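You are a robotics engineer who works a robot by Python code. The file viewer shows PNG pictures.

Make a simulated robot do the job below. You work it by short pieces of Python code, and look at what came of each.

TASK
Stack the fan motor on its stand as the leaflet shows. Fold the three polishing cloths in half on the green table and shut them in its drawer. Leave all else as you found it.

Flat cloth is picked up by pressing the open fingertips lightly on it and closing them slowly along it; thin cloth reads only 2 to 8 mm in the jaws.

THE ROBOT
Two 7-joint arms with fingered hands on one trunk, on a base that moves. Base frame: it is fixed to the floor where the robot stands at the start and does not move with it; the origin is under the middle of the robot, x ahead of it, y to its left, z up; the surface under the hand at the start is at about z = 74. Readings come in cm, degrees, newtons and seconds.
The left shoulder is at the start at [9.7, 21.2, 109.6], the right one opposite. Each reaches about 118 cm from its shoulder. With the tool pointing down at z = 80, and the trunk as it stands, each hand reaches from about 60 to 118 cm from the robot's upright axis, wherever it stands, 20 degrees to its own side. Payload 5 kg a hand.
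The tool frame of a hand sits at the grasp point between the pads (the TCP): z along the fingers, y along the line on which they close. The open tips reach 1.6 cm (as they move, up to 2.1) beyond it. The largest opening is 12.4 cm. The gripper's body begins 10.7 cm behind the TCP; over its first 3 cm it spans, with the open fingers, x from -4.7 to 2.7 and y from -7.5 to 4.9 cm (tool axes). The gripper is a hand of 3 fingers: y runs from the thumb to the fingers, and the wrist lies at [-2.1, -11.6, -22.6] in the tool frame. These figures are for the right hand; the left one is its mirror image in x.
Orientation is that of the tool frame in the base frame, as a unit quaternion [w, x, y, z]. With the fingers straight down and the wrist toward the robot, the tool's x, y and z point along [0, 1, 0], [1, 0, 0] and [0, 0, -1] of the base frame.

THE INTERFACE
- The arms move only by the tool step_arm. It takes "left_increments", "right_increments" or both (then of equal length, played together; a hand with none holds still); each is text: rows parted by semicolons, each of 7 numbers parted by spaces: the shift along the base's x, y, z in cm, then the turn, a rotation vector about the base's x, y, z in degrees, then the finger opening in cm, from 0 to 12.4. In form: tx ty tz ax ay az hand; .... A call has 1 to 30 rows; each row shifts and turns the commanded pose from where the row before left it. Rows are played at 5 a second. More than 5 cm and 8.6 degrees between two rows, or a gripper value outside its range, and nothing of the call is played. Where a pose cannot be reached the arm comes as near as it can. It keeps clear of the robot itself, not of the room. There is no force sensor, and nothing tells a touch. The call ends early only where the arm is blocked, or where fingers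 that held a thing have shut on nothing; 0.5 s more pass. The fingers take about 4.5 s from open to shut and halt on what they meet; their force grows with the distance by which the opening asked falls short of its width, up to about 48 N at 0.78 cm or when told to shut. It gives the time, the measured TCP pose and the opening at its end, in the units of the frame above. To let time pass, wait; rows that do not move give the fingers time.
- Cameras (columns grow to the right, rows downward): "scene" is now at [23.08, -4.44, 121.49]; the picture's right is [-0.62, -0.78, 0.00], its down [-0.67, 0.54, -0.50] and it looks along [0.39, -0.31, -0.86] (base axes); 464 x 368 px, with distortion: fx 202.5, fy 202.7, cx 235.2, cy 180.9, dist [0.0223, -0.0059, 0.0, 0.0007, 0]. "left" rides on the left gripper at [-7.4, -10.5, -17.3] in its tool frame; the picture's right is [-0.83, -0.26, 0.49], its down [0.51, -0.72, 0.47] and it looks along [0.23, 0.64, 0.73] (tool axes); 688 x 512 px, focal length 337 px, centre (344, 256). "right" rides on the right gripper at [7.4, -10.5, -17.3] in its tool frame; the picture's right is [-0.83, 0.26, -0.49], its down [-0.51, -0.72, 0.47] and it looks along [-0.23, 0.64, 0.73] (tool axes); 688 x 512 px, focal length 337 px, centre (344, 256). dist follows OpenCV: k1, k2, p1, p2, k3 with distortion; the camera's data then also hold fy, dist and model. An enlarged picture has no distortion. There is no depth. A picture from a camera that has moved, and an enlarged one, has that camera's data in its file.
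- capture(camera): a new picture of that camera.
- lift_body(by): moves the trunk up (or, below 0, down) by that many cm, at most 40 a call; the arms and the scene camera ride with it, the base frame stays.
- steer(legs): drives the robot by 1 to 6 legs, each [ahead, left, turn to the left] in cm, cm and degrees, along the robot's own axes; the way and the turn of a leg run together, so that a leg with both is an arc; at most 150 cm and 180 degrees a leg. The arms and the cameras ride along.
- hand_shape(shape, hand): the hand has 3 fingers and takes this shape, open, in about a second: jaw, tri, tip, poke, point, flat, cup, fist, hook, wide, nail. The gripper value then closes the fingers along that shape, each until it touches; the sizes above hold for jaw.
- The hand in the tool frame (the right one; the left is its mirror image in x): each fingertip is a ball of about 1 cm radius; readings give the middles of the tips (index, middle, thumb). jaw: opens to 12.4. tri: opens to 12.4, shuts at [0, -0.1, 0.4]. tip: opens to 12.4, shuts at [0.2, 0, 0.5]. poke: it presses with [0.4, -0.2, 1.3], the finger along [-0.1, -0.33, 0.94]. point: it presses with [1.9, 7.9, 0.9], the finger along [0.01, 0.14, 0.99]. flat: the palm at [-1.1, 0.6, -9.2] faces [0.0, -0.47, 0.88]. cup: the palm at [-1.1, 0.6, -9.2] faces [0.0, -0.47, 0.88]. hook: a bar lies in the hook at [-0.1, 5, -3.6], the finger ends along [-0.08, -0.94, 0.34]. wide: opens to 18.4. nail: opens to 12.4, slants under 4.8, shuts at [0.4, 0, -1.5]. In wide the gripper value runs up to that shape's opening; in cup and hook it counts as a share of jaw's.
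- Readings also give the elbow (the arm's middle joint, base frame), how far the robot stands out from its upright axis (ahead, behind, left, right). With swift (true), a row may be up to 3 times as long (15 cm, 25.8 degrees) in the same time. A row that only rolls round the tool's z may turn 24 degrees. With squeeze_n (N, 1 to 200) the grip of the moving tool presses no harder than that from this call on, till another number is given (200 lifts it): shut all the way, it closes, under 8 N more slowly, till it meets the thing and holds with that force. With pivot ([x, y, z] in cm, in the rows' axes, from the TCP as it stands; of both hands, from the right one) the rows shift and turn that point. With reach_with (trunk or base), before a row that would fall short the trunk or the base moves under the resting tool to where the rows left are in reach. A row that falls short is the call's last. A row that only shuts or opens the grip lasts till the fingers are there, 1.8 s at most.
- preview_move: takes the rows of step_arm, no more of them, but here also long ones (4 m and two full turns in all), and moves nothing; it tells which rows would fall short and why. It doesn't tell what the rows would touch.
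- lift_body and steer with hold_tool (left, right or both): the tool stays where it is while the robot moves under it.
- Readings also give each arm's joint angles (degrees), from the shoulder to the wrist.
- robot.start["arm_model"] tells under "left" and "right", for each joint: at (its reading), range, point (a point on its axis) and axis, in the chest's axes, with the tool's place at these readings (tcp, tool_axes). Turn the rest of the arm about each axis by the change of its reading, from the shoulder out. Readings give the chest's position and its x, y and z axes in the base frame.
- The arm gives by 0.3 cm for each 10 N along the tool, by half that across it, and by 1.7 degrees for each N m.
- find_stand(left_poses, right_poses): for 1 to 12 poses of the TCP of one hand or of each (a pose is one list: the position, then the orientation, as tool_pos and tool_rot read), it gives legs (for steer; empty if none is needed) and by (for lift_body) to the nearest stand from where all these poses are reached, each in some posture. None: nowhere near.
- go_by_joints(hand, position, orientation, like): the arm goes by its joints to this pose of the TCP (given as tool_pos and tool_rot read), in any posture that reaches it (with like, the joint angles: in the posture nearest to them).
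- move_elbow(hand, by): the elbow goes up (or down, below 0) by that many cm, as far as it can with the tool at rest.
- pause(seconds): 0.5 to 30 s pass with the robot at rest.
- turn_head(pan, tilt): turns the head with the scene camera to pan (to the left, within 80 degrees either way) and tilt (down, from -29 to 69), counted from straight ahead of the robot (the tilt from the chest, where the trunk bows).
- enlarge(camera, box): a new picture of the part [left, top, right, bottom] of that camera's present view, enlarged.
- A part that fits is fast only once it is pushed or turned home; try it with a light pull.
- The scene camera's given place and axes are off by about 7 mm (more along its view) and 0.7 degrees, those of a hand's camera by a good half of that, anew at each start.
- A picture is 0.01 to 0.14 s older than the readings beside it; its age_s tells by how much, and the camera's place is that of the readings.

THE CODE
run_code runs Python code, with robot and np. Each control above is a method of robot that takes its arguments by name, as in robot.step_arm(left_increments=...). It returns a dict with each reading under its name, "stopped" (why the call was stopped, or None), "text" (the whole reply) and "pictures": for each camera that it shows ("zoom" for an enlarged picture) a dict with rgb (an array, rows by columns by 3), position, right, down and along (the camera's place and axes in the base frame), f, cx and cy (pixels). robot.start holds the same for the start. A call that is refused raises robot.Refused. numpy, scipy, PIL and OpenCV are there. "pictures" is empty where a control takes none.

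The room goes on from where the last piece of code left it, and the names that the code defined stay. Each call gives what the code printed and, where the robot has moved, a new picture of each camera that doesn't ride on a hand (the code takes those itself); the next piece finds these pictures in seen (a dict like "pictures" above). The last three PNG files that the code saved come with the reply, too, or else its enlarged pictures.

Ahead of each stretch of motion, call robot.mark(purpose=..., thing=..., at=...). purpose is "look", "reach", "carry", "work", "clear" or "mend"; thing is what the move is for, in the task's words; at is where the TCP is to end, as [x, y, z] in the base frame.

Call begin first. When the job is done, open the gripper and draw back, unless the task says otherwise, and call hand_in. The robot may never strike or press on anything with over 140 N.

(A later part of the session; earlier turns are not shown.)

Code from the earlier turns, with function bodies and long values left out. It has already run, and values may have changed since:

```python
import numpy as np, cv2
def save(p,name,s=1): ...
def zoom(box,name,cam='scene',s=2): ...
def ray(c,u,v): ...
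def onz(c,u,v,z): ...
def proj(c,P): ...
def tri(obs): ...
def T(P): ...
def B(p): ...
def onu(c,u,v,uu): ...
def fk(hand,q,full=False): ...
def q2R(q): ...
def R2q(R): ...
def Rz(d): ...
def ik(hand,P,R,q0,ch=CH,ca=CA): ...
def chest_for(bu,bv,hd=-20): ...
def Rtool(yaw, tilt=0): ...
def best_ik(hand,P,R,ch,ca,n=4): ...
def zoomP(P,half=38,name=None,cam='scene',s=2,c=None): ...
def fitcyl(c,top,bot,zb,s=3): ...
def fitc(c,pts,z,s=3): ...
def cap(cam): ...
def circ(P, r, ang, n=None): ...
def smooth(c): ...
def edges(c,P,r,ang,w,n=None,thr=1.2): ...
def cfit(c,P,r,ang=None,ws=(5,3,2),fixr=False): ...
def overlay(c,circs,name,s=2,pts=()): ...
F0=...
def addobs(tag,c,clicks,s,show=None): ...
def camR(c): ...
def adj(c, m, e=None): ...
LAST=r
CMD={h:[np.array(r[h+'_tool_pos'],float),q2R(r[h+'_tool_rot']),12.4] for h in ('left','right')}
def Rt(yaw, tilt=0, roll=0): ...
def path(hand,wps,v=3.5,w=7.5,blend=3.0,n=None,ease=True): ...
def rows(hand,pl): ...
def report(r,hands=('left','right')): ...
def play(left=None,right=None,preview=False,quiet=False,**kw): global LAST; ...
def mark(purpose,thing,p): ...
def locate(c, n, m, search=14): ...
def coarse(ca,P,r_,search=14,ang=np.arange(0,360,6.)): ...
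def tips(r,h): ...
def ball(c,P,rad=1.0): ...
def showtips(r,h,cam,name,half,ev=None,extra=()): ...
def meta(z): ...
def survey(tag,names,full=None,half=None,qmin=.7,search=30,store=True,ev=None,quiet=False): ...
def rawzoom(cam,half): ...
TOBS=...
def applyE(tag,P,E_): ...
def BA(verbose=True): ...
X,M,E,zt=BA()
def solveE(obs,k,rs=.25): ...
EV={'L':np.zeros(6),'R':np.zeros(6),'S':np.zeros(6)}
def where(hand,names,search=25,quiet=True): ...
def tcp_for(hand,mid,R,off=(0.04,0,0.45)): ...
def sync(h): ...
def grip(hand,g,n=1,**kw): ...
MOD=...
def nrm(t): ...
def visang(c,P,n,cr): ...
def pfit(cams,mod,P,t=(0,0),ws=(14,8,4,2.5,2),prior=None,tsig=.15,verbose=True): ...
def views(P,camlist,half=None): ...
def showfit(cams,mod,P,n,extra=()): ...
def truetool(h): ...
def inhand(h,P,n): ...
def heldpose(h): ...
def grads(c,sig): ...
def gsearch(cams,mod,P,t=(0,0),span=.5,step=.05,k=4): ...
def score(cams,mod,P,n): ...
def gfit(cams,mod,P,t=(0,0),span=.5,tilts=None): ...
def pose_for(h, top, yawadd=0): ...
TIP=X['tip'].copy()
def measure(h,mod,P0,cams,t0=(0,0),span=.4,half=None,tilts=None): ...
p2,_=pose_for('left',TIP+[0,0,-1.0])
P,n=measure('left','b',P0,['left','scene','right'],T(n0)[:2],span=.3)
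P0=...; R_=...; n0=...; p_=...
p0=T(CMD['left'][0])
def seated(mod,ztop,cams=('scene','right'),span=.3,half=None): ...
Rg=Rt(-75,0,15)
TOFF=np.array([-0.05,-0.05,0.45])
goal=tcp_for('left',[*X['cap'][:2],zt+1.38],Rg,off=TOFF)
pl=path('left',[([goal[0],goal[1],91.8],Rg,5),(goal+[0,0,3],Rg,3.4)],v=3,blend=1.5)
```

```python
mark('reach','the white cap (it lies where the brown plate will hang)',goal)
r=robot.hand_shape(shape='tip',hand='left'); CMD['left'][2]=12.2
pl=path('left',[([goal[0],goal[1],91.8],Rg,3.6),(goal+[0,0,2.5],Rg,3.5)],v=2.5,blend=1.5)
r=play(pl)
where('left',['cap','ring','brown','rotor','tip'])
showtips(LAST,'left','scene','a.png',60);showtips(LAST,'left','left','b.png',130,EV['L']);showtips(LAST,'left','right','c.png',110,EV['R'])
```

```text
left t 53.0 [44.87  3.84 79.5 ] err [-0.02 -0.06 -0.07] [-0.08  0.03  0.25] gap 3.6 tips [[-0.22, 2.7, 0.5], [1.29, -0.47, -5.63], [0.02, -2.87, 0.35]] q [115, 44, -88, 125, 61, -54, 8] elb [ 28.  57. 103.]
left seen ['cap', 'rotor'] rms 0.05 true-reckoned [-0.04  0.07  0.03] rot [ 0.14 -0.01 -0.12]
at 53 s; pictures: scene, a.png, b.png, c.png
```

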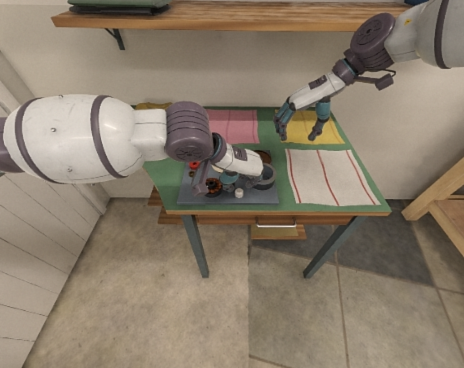

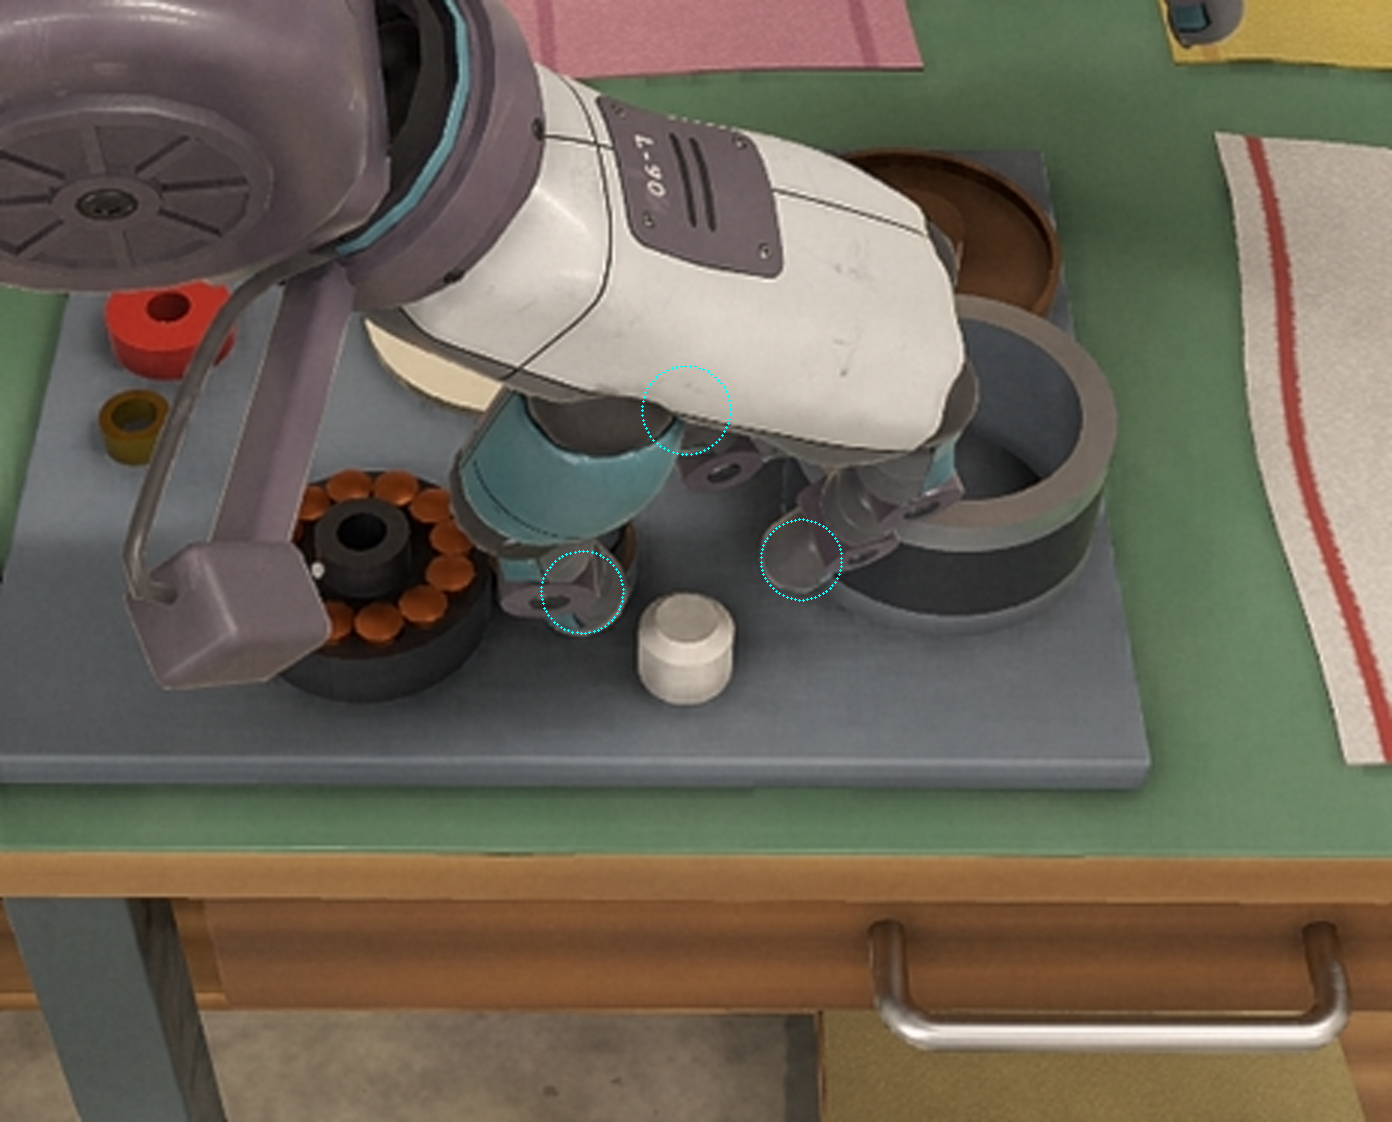

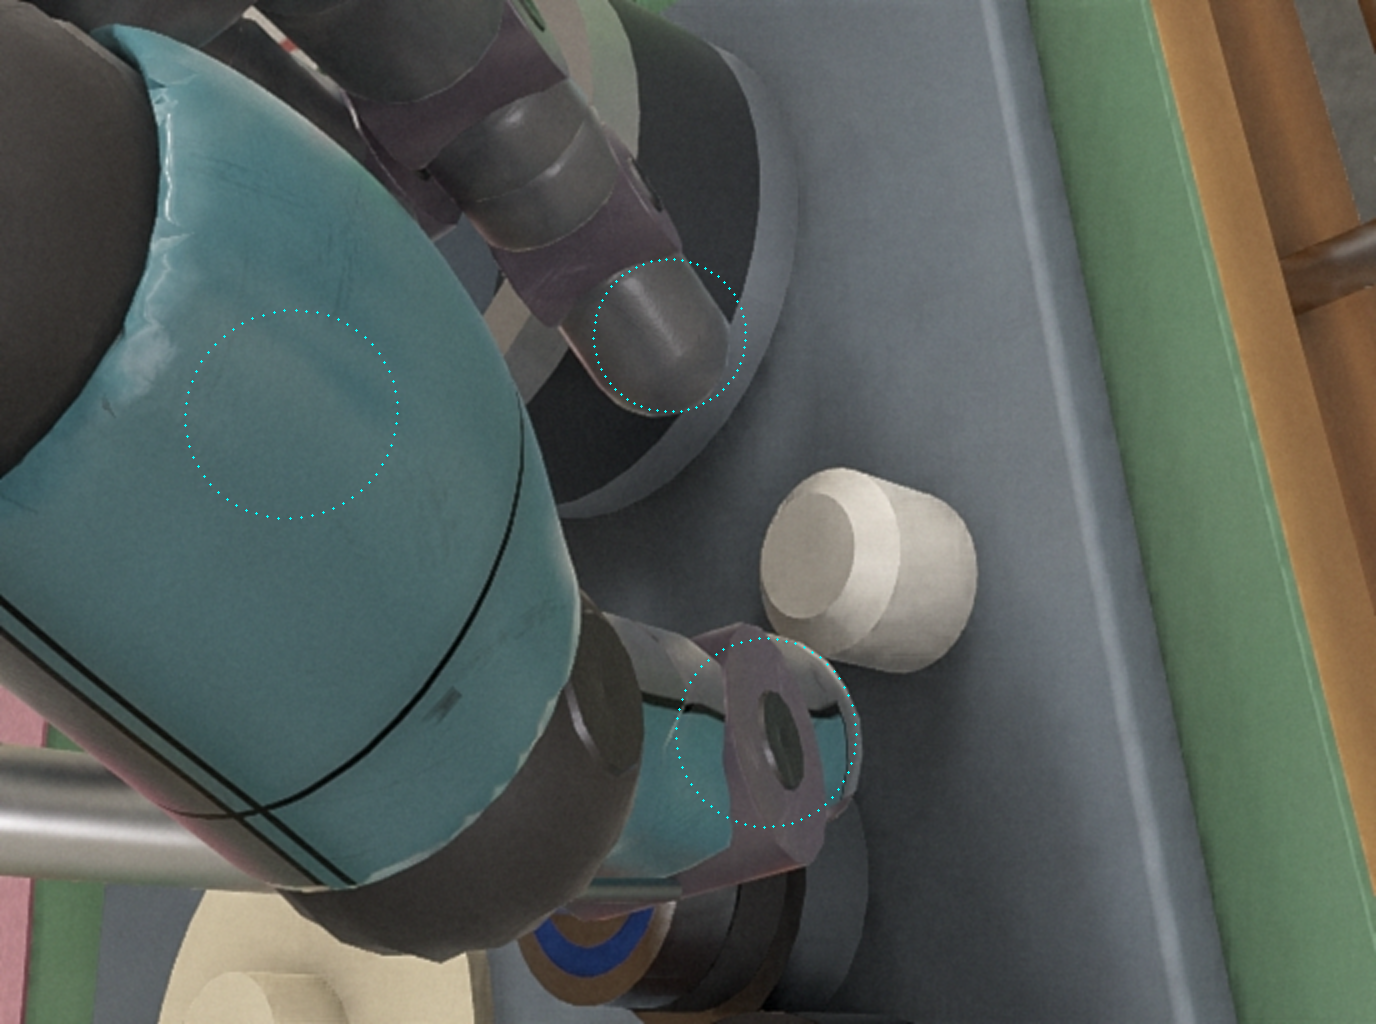

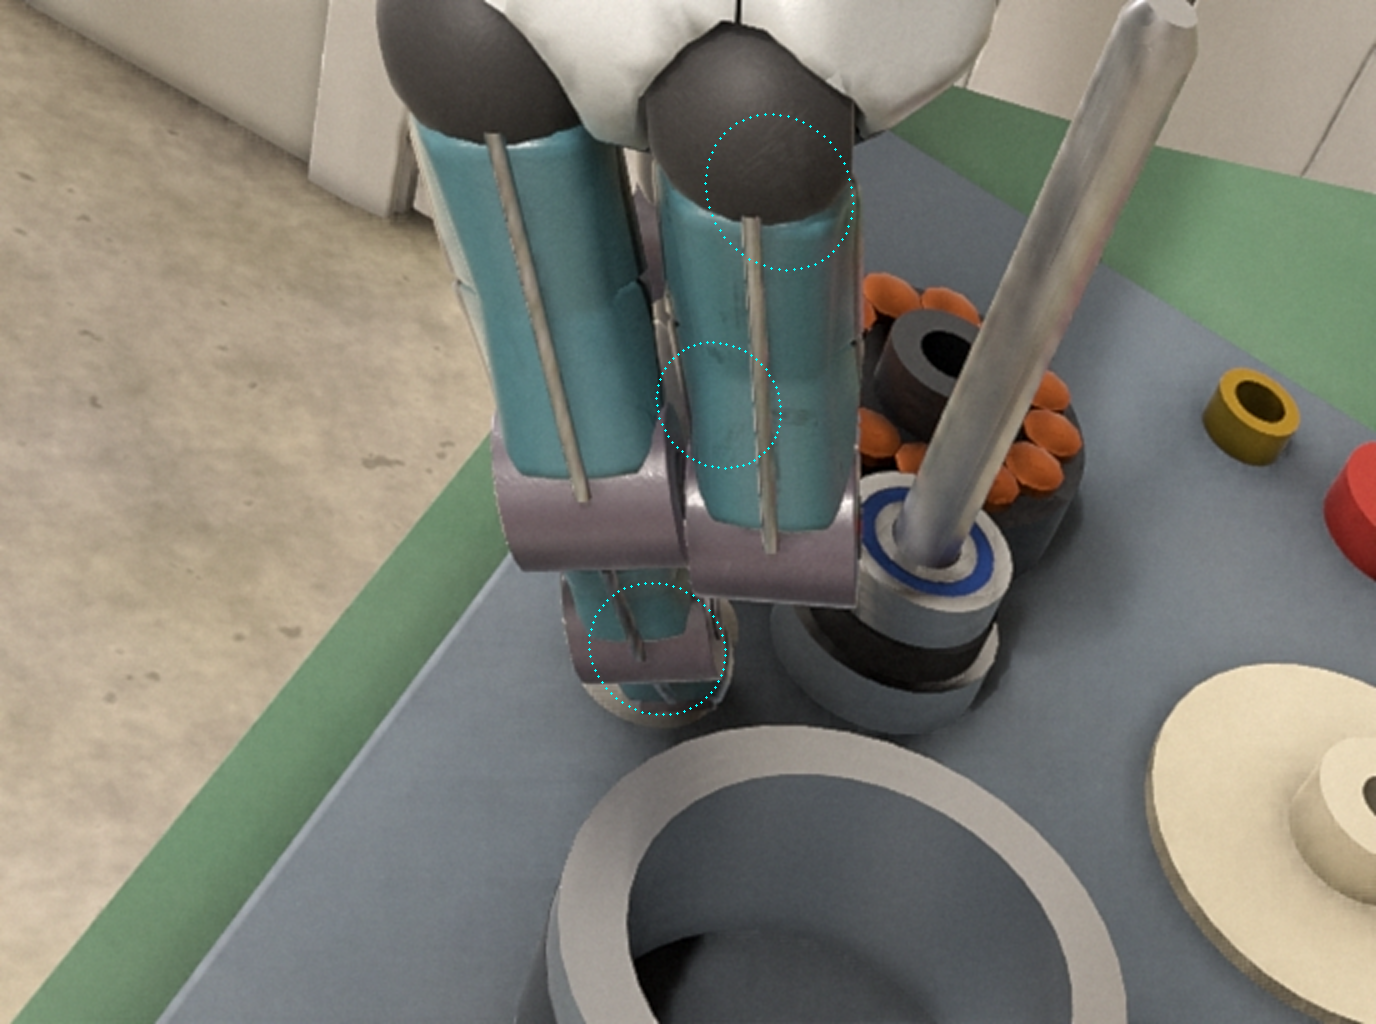

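```python
sync('left')
goal=tcp_for('left',[*X['cap'][:2],zt+1.38],Rg,off=TOFF)
r=play(path('left',[(goal,Rg,3.5)],v=1.0))
r=grip('left',0,1,squeeze_n=5)
mark('carry','the white cap, out of the way of the brown plate',[45.3,18.8,goal[2]])
r=play(path('left',[(goal+[-.3,-.1,2.4],Rg,0)],v=.8,ease=False))
where('left',['ring','brown','rotor','cream'])
measure('left','cap',B(X['cap']+[-.3,-.1,2.4]),['left','scene'])
```

```text
left t 54.3 [44.9   3.93 77.09] err [-0.04  0.04  0.  ] [-0.13 -0.   -0.22] gap 3.6 tips [[-0.22, 2.7, 0.5], [1.29, -0.47, -5.63], [0.02, -2.87, 0.35]] q [112, 44, -89, 125, 59, -53, 7] elb [ 27.  57. 101.]
left t 55.8 [44.92  3.93 77.13] err [-0.02  0.03  0.04] [-0.09 -0.11 -0.22] gap 2.41 tips [[-0.15, 1.95, 0.52], [1.3, -0.43, -6.3], [-0.01, -1.9, 0.34]] q [113, 44, -89, 125, 59, -53, 7] elb [ 27.  57. 101.]
left t 56.9 [44.59  3.84 79.5 ] err [-0.05  0.04  0.01] [-0.09 -0.11 -0.22] gap 2.41 tips [[-0.15, 1.95, 0.52], [1.28, -0.4, -6.82], [-0.01, -1.9, 0.34]] q [115, 44, -89, 126, 61, -54, 7] elb [ 28.  57. 103.]
left seen ['rotor', 'cream'] rms 0.01 true-reckoned [ 0.01  0.06 -0.  ] rot [ 0.01  0.02 -0.02]
fit top [44.61  3.89 79.76] tilt deg [ 0.36 -0.27] inl [0.78 0.45]
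in hand (array([ 0.06,  0.02, -0.26]), array([ 0.26,  0.01, -0.96]))
at 57 s; pictures: scene, a.png, b.png
```

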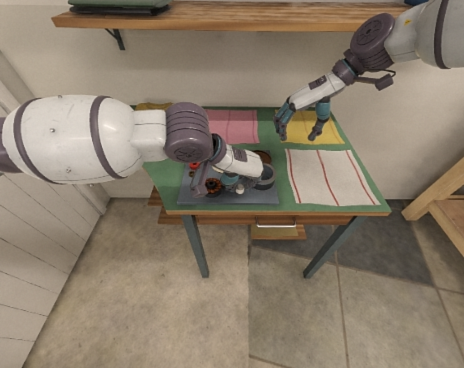

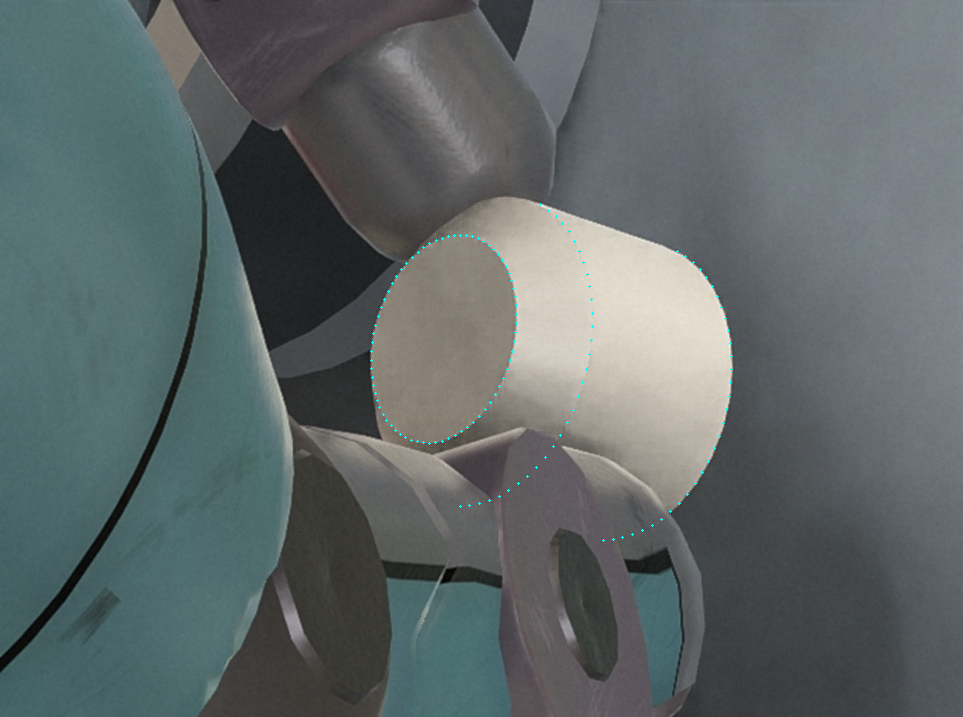

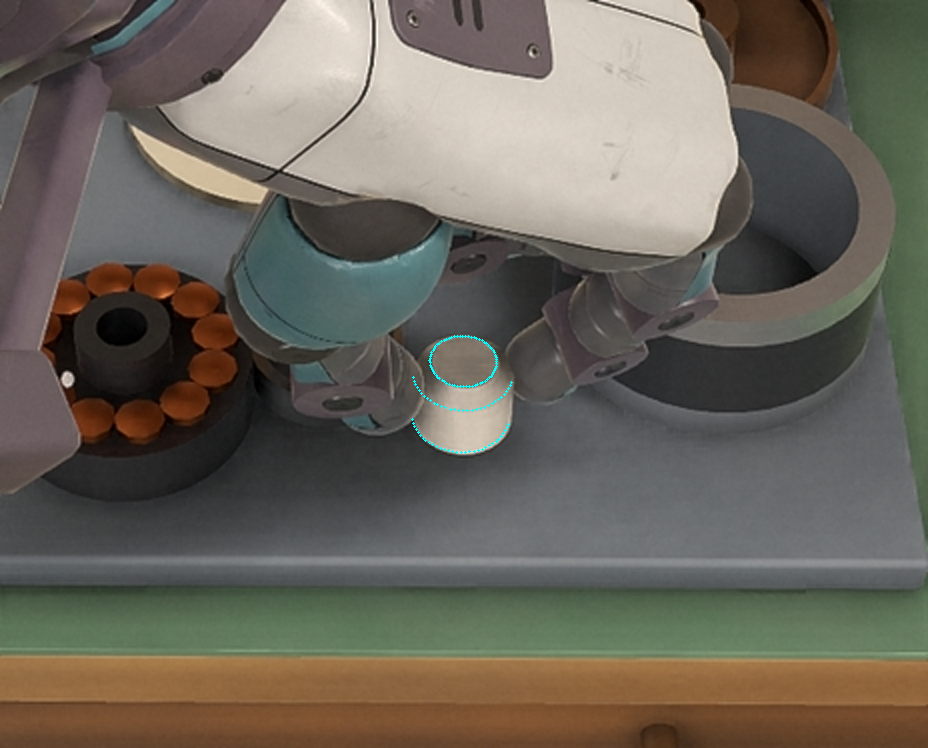

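```python
CAP2=np.array([45.0,19.5,X['cap'][2]])
p_,R_=pose_for('left',CAP2+[0,0,.02],yawadd=22)
mark('carry','the white cap, out of the way of the brown plate',p_)
pl=path('left',[([43,5,81.6],None,0),([43,15,81.6],None,0),(p_+[0,0,3],R_,0),(p_+[0,0,.6],R_,0)],v=3,blend=2)
r=play(pl)
where('left',['rotor','tip','ring','brass','cream'])
P0,n0=heldpose('left'); print(T(P0),T(n0))
P,n=measure('left','cap',P0,['left','scene'],T(n0)[:2],span=.3)
p_,R_=pose_for('left',CAP2+[0,0,-.02]); print(p_-T(CMD['left'][0]))
```

```text
left t 59.3 [44.98 19.44 77.65] err [-0.05  0.03  0.03] [ 0.41  0.08 -0.05] gap 2.41 tips [[-0.15, 1.95, 0.52], [1.28, -0.4, -6.82], [-0.01, -1.9, 0.34]] q [111, 61, -87, 132, 51, -56, 21] elb [ 17.  67. 103.]
left seen ['rotor', 'tip', 'ring'] rms 0.05 true-reckoned [-0.08  0.03  0.06] rot [0.18 0.06 0.01]
[44.91 19.44 77.98] [ 0.   -0.01  1.  ]
fit top [44.97 19.43 77.88] tilt deg [ 0.1  -0.35] inl [0.71 0.82]
in hand (array([ 0.08,  0.07, -0.15]), array([ 0.27,  0.  , -0.96]))
[ 0.03  0.07 -0.63]
at 59 s; pictures: scene, a.png, b.png
```

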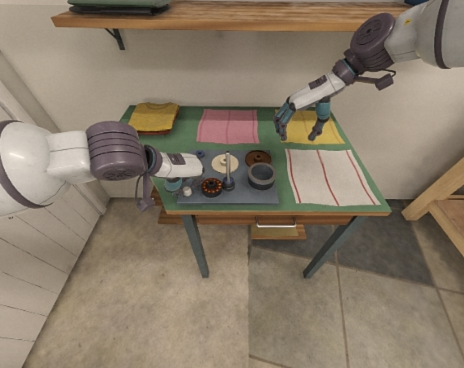

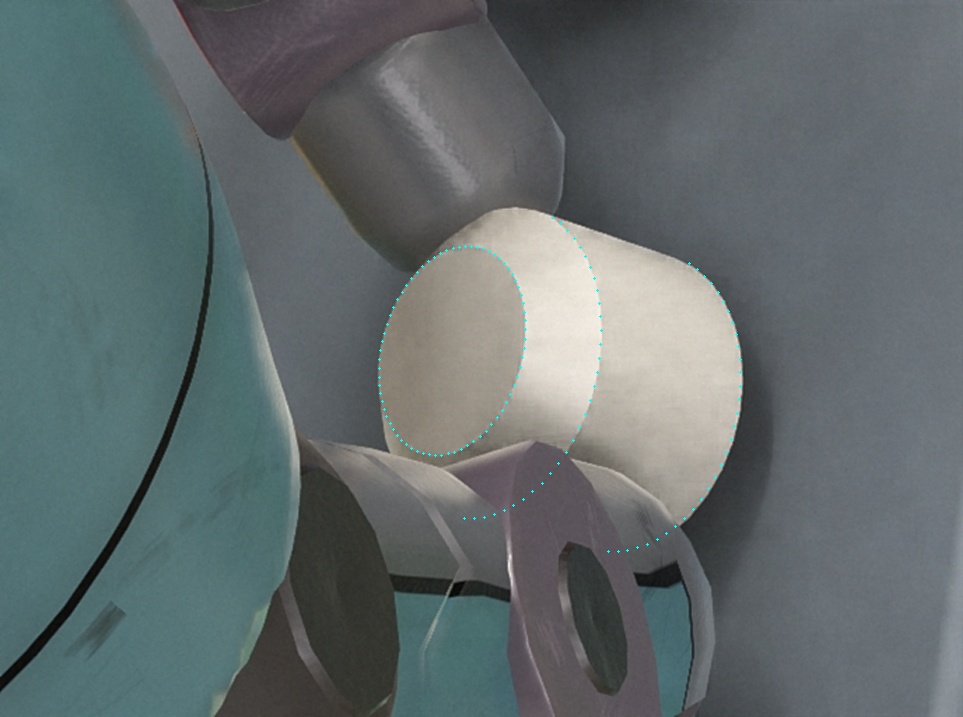

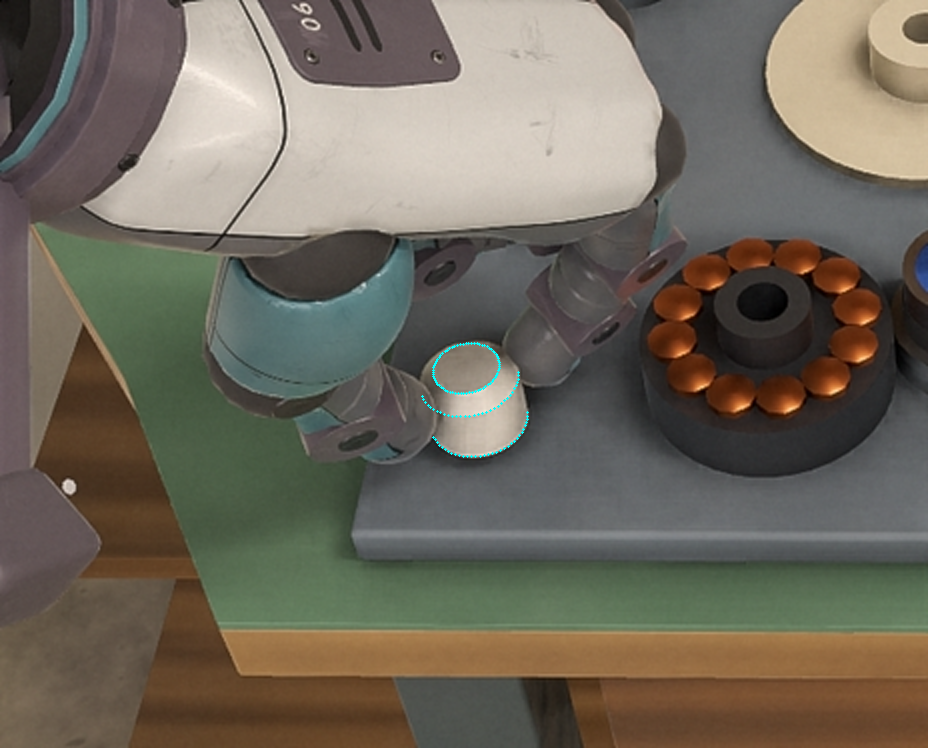

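```python
r=play([(B(p_+[0,0,.2]),R_,0),(B(p_),R_,0)])
mark('clear','the white cap',p_+[0,0,5])
r=grip('left',3.4,1,quiet=True)
RgL=Rt(-14,0,-5)
r=play(path('left',[(p_+[0,0,3.5],None,3.6),([45.8,17.5,82.5],Rt(-30,0,0),7)],v=2.5,blend=1.5))
mark('reach','the rotor (picked up early: the brown plate would land on it)',[*X['rotor'][:2],77.1])
r=robot.hand_shape(shape='tri',hand='left'); CMD['left'][2]=12.4; print(r['left_fingertips'])
r=robot.hand_shape(shape='tri',hand='right'); CMD['right'][2]=12.4; print(r['right_fingertips']); LAST=r
sync('right')
RgR=Rt(80,0,0)
pr=path('right',[([*X['brown'][:2],84],RgR,5),([*X['brown'][:2],80],RgR,4.3)],v=2.2,blend=2)
pl=path('left',[([*X['rotor'][:2],82],RgL,7.8),([*X['rotor'][:2],80],RgL,7.6)],n=len(pr),blend=1)
play(pl,pr,preview=True)
```

```text
left t 60.0 [45.03 19.49 77.03] err [-0.03  0.01  0.04] [ 0.15  0.11 -0.12] gap 2.41 tips [[-0.15, 1.95, 0.52], [1.28, -0.4, -6.82], [-0.01, -1.9, 0.34]] q [110, 61, -88, 132, 50, -56, 21] elb [ 16.  67. 103.]
left t 63.4 [45.83 17.49 82.64] err [ 0.03 -0.01  0.14] [-0.09 -0.07 -0.12] gap 6.77 tips [[0.01, 4.32, 0.43], [1.26, -0.4, -5.66], [0.06, -4.51, 0.32]] q [114, 59, -82, 130, 58, -64, 46] elb [ 19.  66. 104.]
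[[-1.18, 7.06, 0.43], [1.29, 6.79, 0.64], [0.03, -7.18, 0.15]]
[[1.14, 7.15, 0.44], [-1.22, 7.13, 0.54], [-0.02, -7.21, 0.22]]
8 every row is in reach
left fingertips at the last pose, as now bent (base frame): [[53.5, -9.5, 79.8], [54.9, -7.5, 79.5], [42.3, -0.4, 79.9]]
right fingertips at the last pose, as now bent (base frame): [[58.2, -16.5, 79.6], [60.3, -17.7, 79.5], [52.0, -29.5, 79.8]]
at 66 s; pictures: scene
```

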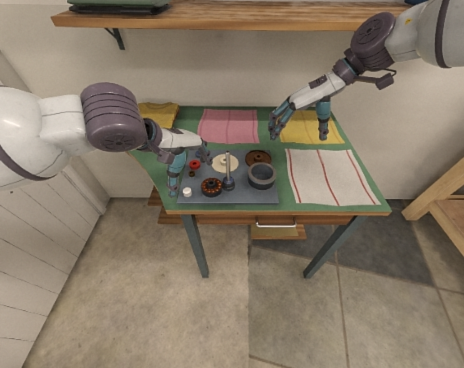

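```python
pr=path('right',[([*X['brown'][:2],84],RgR,4.3),([*X['brown'][:2],80],RgR,4.3)],v=1.8,blend=2)
pl=path('left',[([*X['rotor'][:2],82],RgL,7.6),([*X['rotor'][:2],80],RgL,7.6)],n=len(pr),blend=1)
r=play(pl,pr)
F0['cap']=(*CAP2,.795)
where('left',['rotor','tip','ring','cream','brown','brass'])
where('right',['brown','ring','tip','cream','cap','red','brass'],quiet=False)
tp=tips(LAST,'right')
showtips(LAST,'right','scene','a.png',39);showtips(LAST,'right','right','b.png',110,EV['R']);showtips(LAST,'left','left','c.png',130,EV['L'])
```

```text
left t 70.2 [46.92 12.31 80.05] err [ 0.03 -0.03  0.05] [ 0.25 -0.16 -0.15] gap 7.52 tips [[-1.18, 4.72, 0.55], [1.24, 4.75, 0.5], [-0.01, -4.76, 0.34]] q [110, 51, -82, 129, 47, -73, 69] elb [ 23.  61. 101.]
right t 70.2 [60.22 -2.76 80.01] err [-0.02 -0.04  0.01] [-0.03  0.34 -0.13] gap 4.25 tips [[1.28, 2.95, 0.49], [-1.31, 3.08, 0.37], [0.01, -3.17, 0.36]] q [-35, 143, 53, 93, -42, 37, 127] elb [ 31. -42. 120.]
left seen ['rotor', 'tip', 'ring', 'brown'] rms 0.06 true-reckoned [0.05 0.08 0.05] rot [ 0.17 -0.14  0.01]
Rx brown [0.04 0.05 0.  ] 0.642 0.92
Rx ring [0.04 0.05 0.  ] 3.325 0.99
Rx tip [-0.03  0.57  0.  ] 0.4 0.0
Rx cream [0.03 0.04 0.  ] 4.592 0.77
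Rx cap [ 0.09 -0.01  0.  ] 0.8 0.56
Rx red [0.04 0.03 0.  ] 1.792 0.87
Rx brass [-0.23 -0.44  0.  ] 0.985 0.26
right seen ['brown', 'ring', 'cream', 'red'] rms 0.10 true-reckoned [-0.02 -0.22 -0.13] rot [-0.14  0.2  -0.03]
at 70 s; pictures: scene, a.png, b.png, c.png
```

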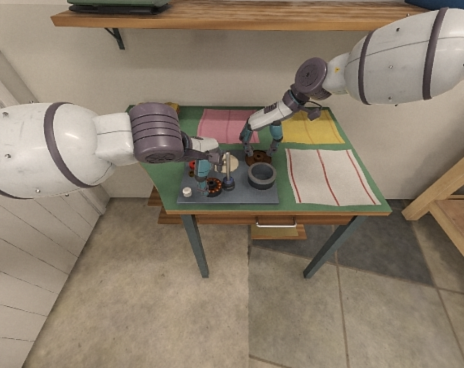

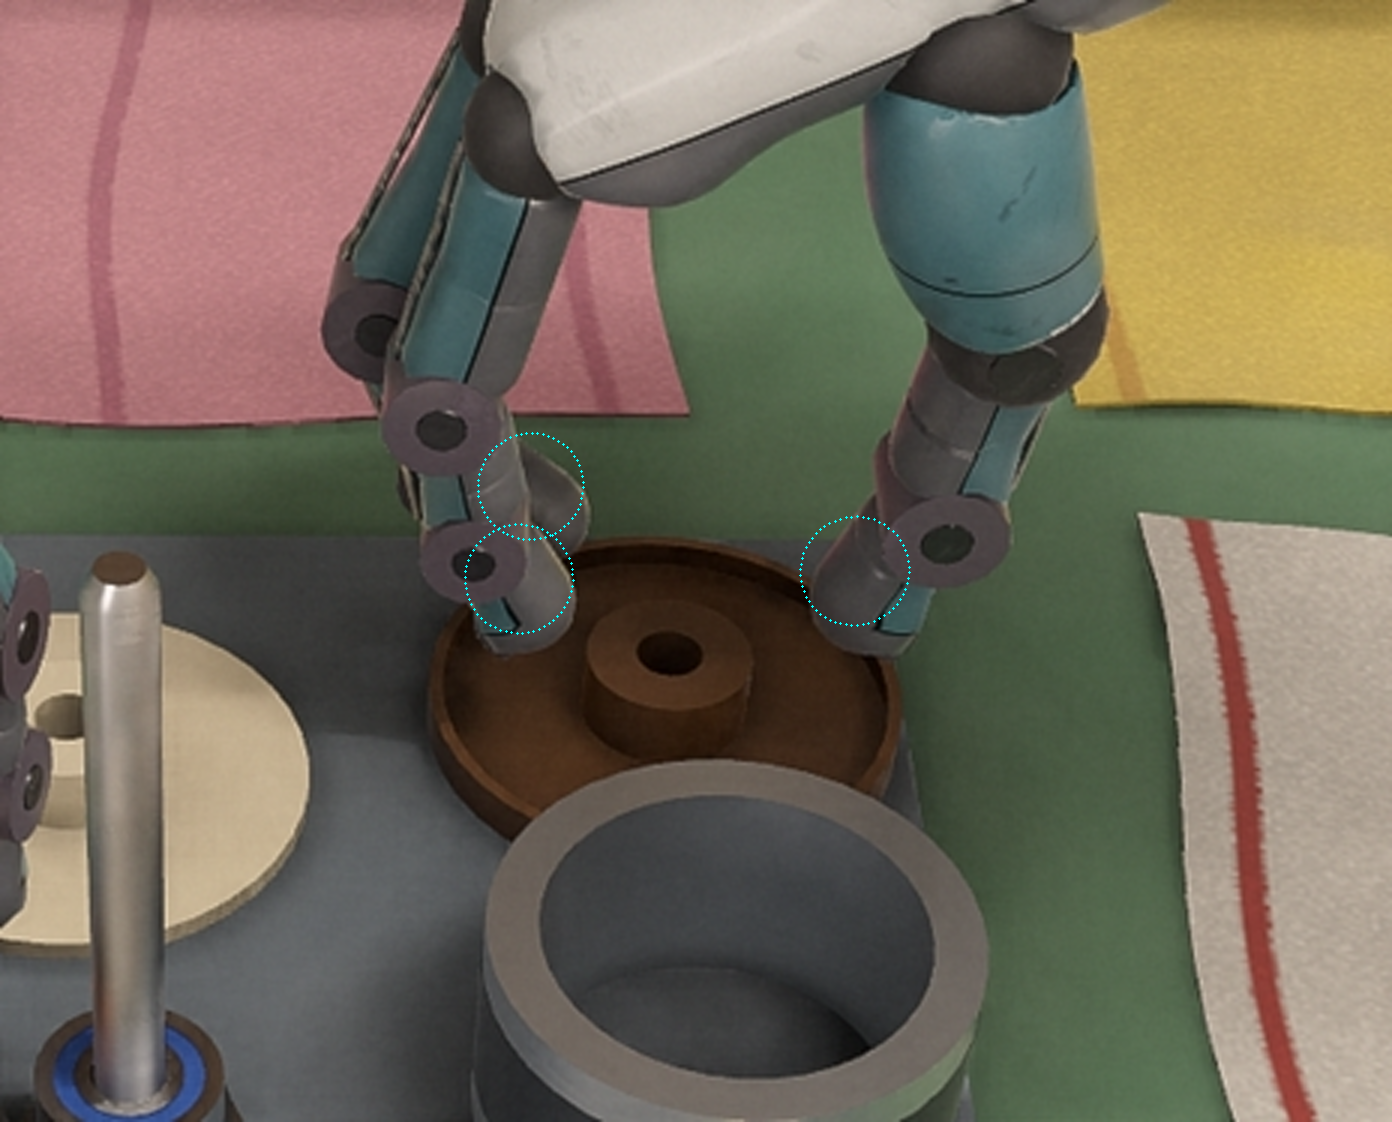

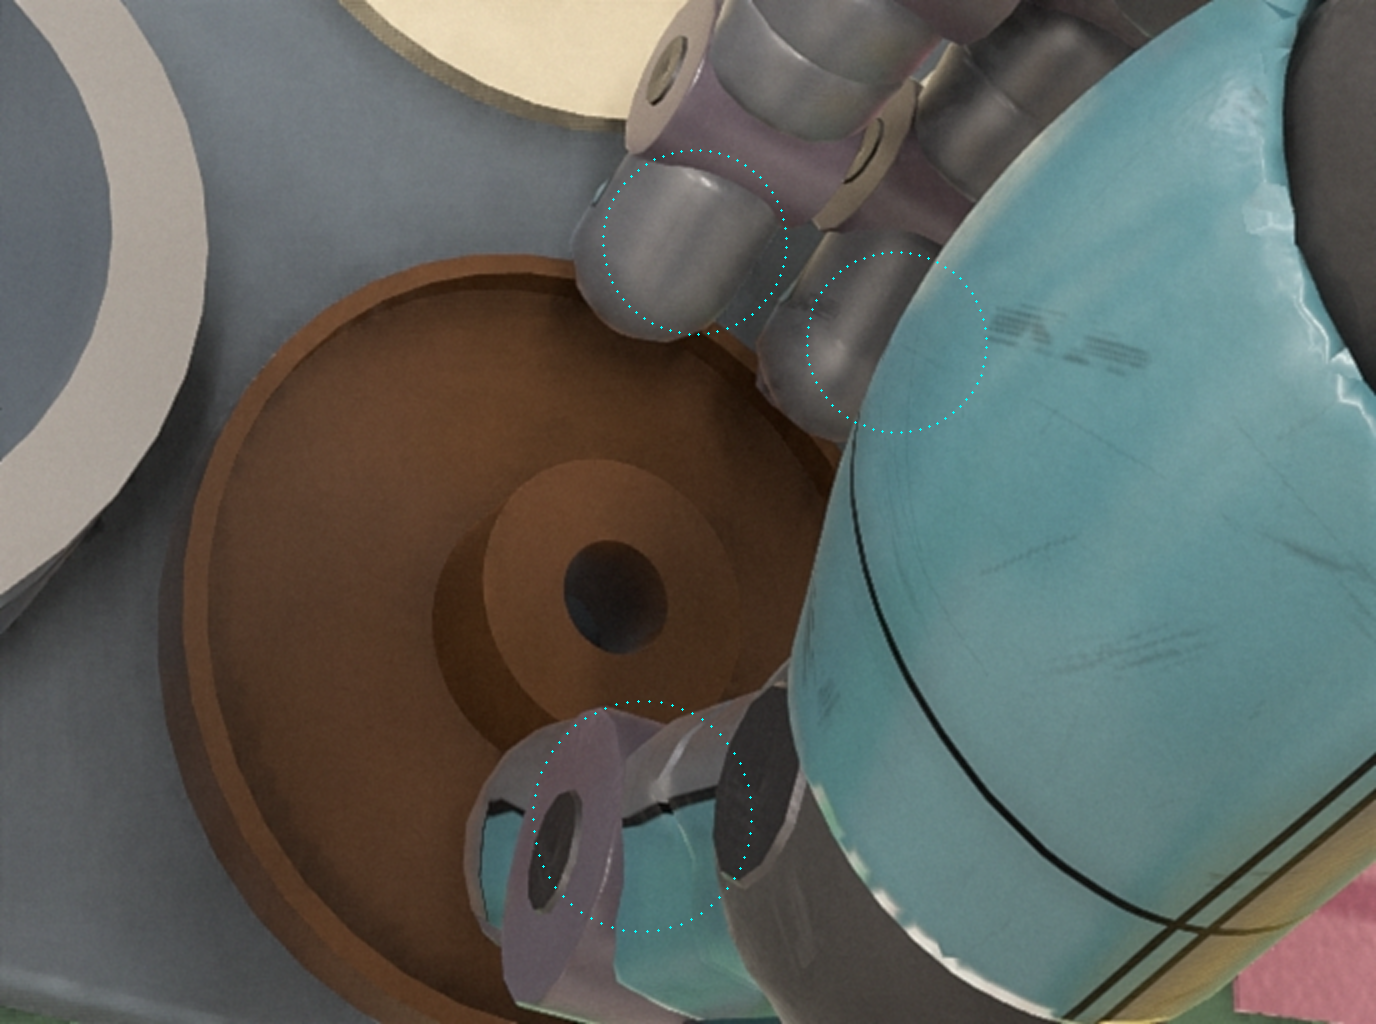

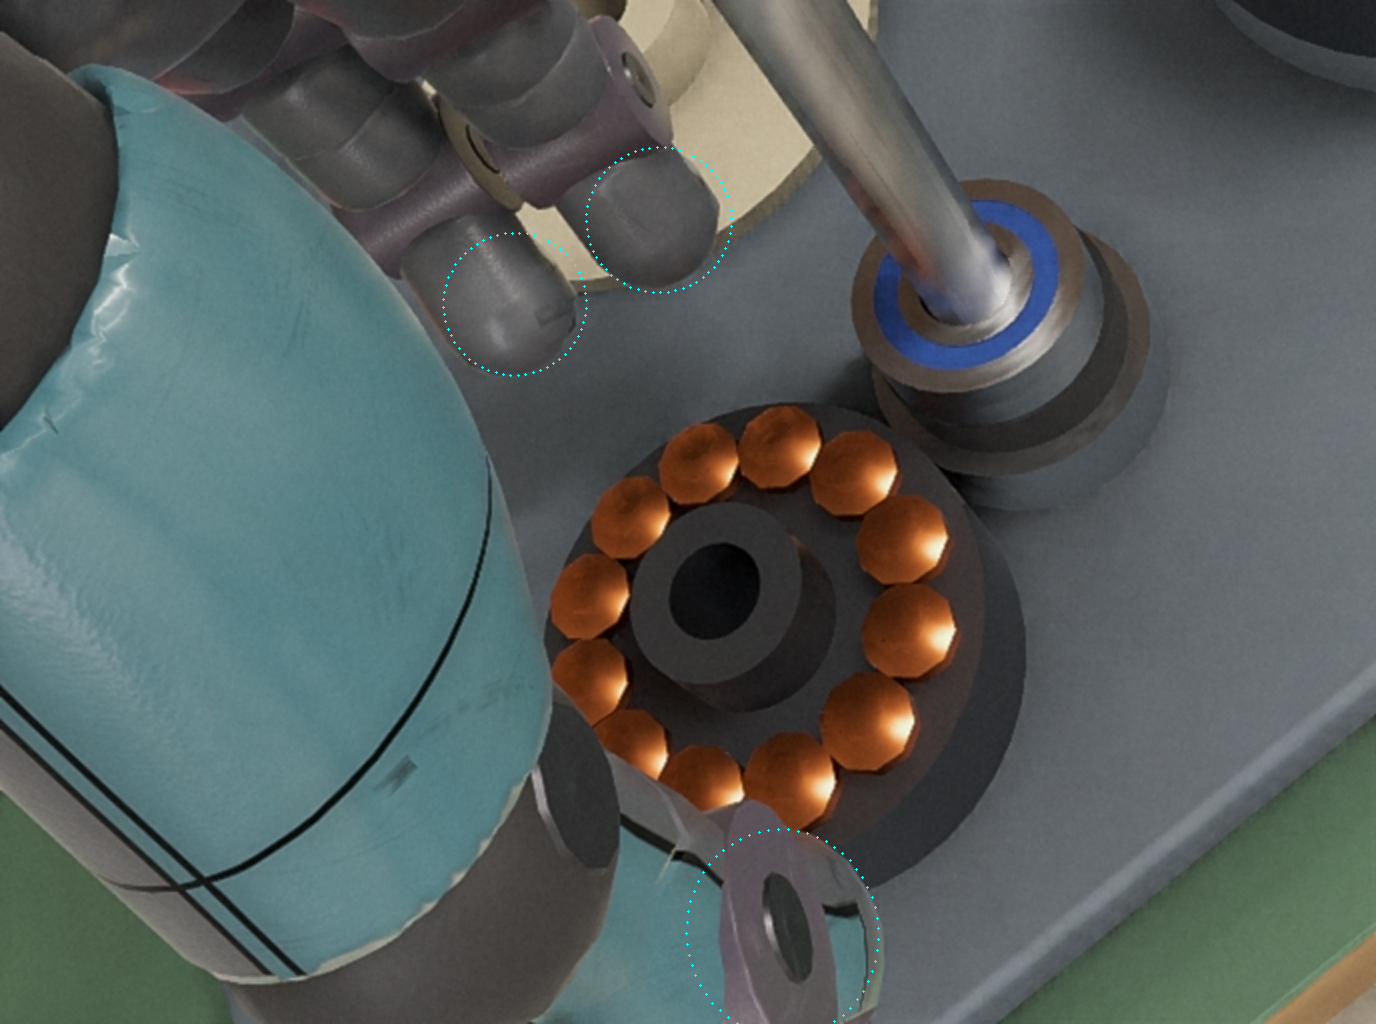

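```python
F0['cap']=(*X['cap'],.795)
survey('R6',['brown','ring','cream','red'],ev=EV['R'],search=8)
survey('S6',['brown','ring','tip','brass','red'],ev=np.zeros(6),search=6)
tp=tips(LAST,'right')
zs,zr=rawzoom('scene',39),rawzoom('right',110)
TOBS+=[('S6',zs,'R6',tp[0],np.array([521,600])/3,1.2),('S6',zs,'R6',tp[1],np.array([537,510])/3,1.5),('S6',zs,'R6',tp[2],np.array([866,597])/3,1.5),
       ('R6',zr,'R6',tp[0],np.array([667,252])/2,3),('R6',zr,'R6',tp[1],np.array([848,352])/2,3),('R6',zr,'R6',tp[2],np.array([597,850])/2,5)]
Xo=dict(X)
X,M,E,zt=BA()
print('shift',X['tip']-Xo['tip'])
for n in F0: F0[n]=(*X[n],F0[n][3])
CAP2=CAP2+X['b1']-Xo['b1']; TIP=X['tip'].copy()
F0['cap2']=(*CAP2,.795)
EV['R']=E['R6']
where('left',['rotor','tip','ring','brown'])
where('right',['brown','ring','cream','red'])
```

```text
R6 brown [0. 0. 0.] 0.643 0.91
R6 ring [-0. -0.  0.] 3.326 1.0
R6 cream [-0.  0.  0.] 4.596 0.76
R6 red [ 0. -0.  0.] 1.794 0.87
S6 brown [-0. -0.  0.] 0.628 1.0
S6 ring [-0.01 -0.    0.  ] 3.329 1.0
S6 tip [-0.01  0.    0.  ] 0.384 1.0
S6 brass [0.   0.01 0.  ] 0.972 0.87
S6 red [-0.56  0.29  0.  ] 1.734 0.33
rms 0.07370960425608775 zt 75.38321656710214 tipres [ 0.41  0.15 -1.04 -0.28  0.22  0.13  0.24 -0.08 -0.51  0.18  1.22  0.32
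 -0.01 -0.3  -1.11 -0.84 -1.34  0.32  2.09  0.33  0.29 -2.23]
wash [48.42 19.16 76.16] 0.77
b1 [44.16 18.96 76.35] 0.97
brass [52.92 19.32 76.34] 0.96
rotor [46.99 12.36 78.36] 2.98
b2 [62.57 17.88 76.34] 0.96
red [57.04 18.93 76.54] 1.16
cream [58.35  8.82 75.75] 0.37
foot [48.23  7.33 76.56] 1.17
ring [50.41 -2.87 79.71] 4.33
brown [60.35 -2.69 77.15] 1.77
tip [48.23  7.33 89.34] 13.96
cap [45.07  4.06 77.36] 1.98
{'S': array([-0.3 , -0.06, -0.75, -0.36,  0.67, -0.18]), 'L': array([ 0.28,  0.32, -0.28, -0.09, -0.05,  0.02]), 'R': array([ 0.31,  0.28, -0.01, -0.19, -0.4 ,  0.09])}
{'L4': array([ 0.15,  0.08,  0.07,  0.05, -0.43,  0.05]), 'L5': array([ 0.02,  0.03,  0.13,  0.04, -0.03, -0.  ]), 'R5': array([-0.05, -0.03, -0.13, -0.01,  0.3 ,  0.01]), 'R6': array([-0.13, -0.02, -0.14, -0.02,  0.2 ,  0.01]), 'S3': array([-0.03, -0.  ,  0.01, -0.01, -0.  , -0.  ]), 'S4': array([ 0.01,  0.01,  0.  ,  0.  ,  0.  , -0.  ]), 'S5': array([ 0.01, -0.  , -0.  ,  0.01,  0.  , -0.  ]), 'S6': array([ 0.01, -0.  , -0.01, -0.  ,  0.  ,  0.01])}
shift [0.1  0.02 0.09]
left seen ['rotor', 'tip', 'ring', 'brown'] rms 0.08 true-reckoned [0.15 0.11 0.14] rot [ 0.17 -0.19  0.03]
right seen ['brown', 'ring', 'cream', 'red'] rms 0.05 true-reckoned [-0.17 -0.09 -0.18] rot [-0.1   0.16  0.01]
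at 70 s; pictures: 382_zoom.png, 383_zoom.png, 384_zoom.png
```

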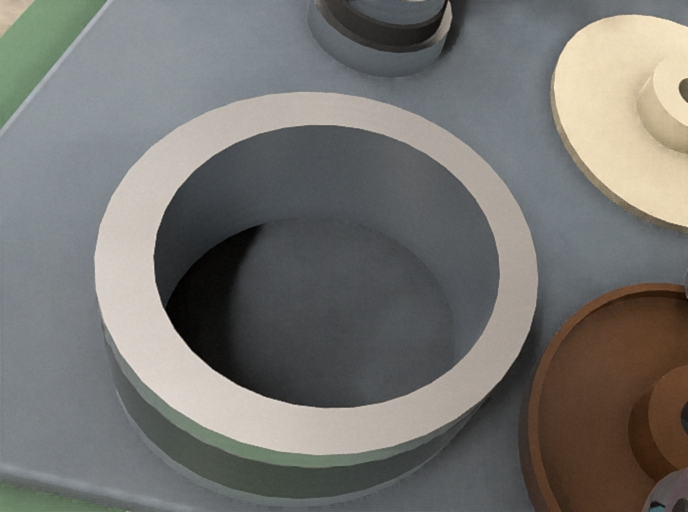

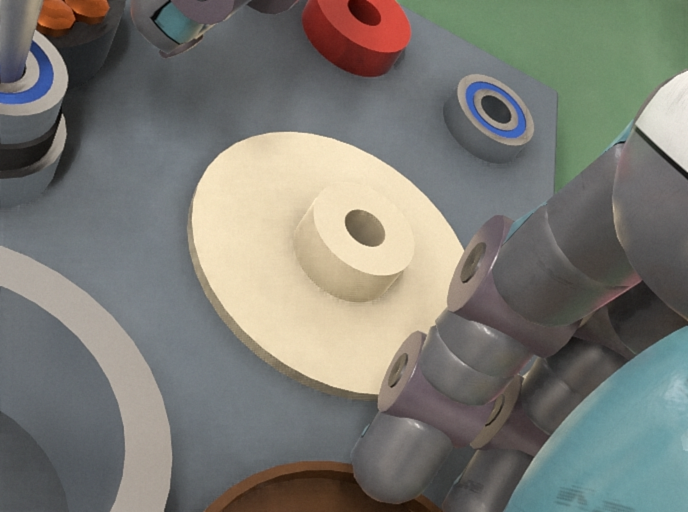

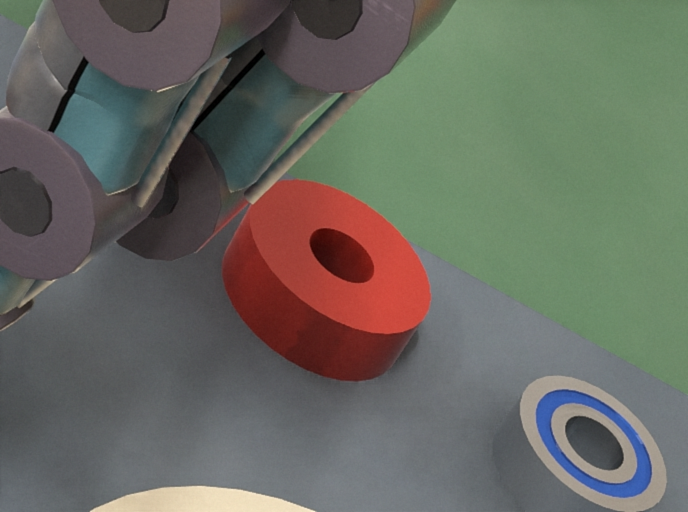

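```python
sync('left');sync('right')
gL=tcp_for('left',[*X['rotor'][:2],zt+1.38],RgL,off=(0.02,0.12,0.44))
gR=tcp_for('right',[*X['brown'][:2],zt+1.58],RgR,off=(0,0.18,0.4))
mark('reach','the rotor and the brown plate',gR)
r=play(path('left',[(gL,RgL,7.5)],n=4),path('right',[(gR,RgR,4.2)],n=4))
r=play([(CMD['left'][0],RgL,0)],[(CMD['right'][0],RgR,0)],squeeze_n=9)
showtips(LAST,'right','scene','a.png',39);showtips(LAST,'right','right','b.png',110,EV['R']);showtips(LAST,'left','left','c.png',130,EV['L'])
```

```text
left t 71.5 [46.67 12.33 77.05] err [-0.06  0.02 -0.01] [-0.16 -0.1  -0.15] gap 7.6 tips [[-1.18, 4.72, 0.55], [1.24, 4.75, 0.5], [-0.01, -4.76, 0.34]] q [107, 51, -83, 129, 44, -71, 69] elb [23. 61. 99.]
right t 71.5 [60.51 -2.76 77.57] err [0.02 0.01 0.03] [ 0.02 -0.23 -0.13] gap 4.28 tips [[1.28, 2.95, 0.49], [-1.31, 3.08, 0.37], [0.01, -3.17, 0.36]] q [-37, 144, 52, 92, -42, 35, 125] elb [ 31. -42. 119.]
left t 73.1 [46.66 12.33 77.04] err [-0.07  0.03 -0.02] [-0.24 -0.18 -0.09] gap 5.51 tips [[-1.22, 3.56, 0.42], [1.3, 3.66, 0.51], [0.02, -3.96, 0.42]] q [107, 51, -83, 129, 44, -71, 69] elb [23. 61. 99.]
right t 73.1 [60.5  -2.78 77.58] err [ 0.01 -0.    0.04] [ 0.02 -0.23 -0.13] gap 2.23 tips [[1.31, 1.95, 0.5], [-1.17, 2.12, 0.44], [0.03, -2.33, 0.37]] q [-37, 144, 52, 92, -42, 35, 125] elb [ 31. -42. 119.]
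at 73 s; pictures: scene, a.png, b.png, c.png
```

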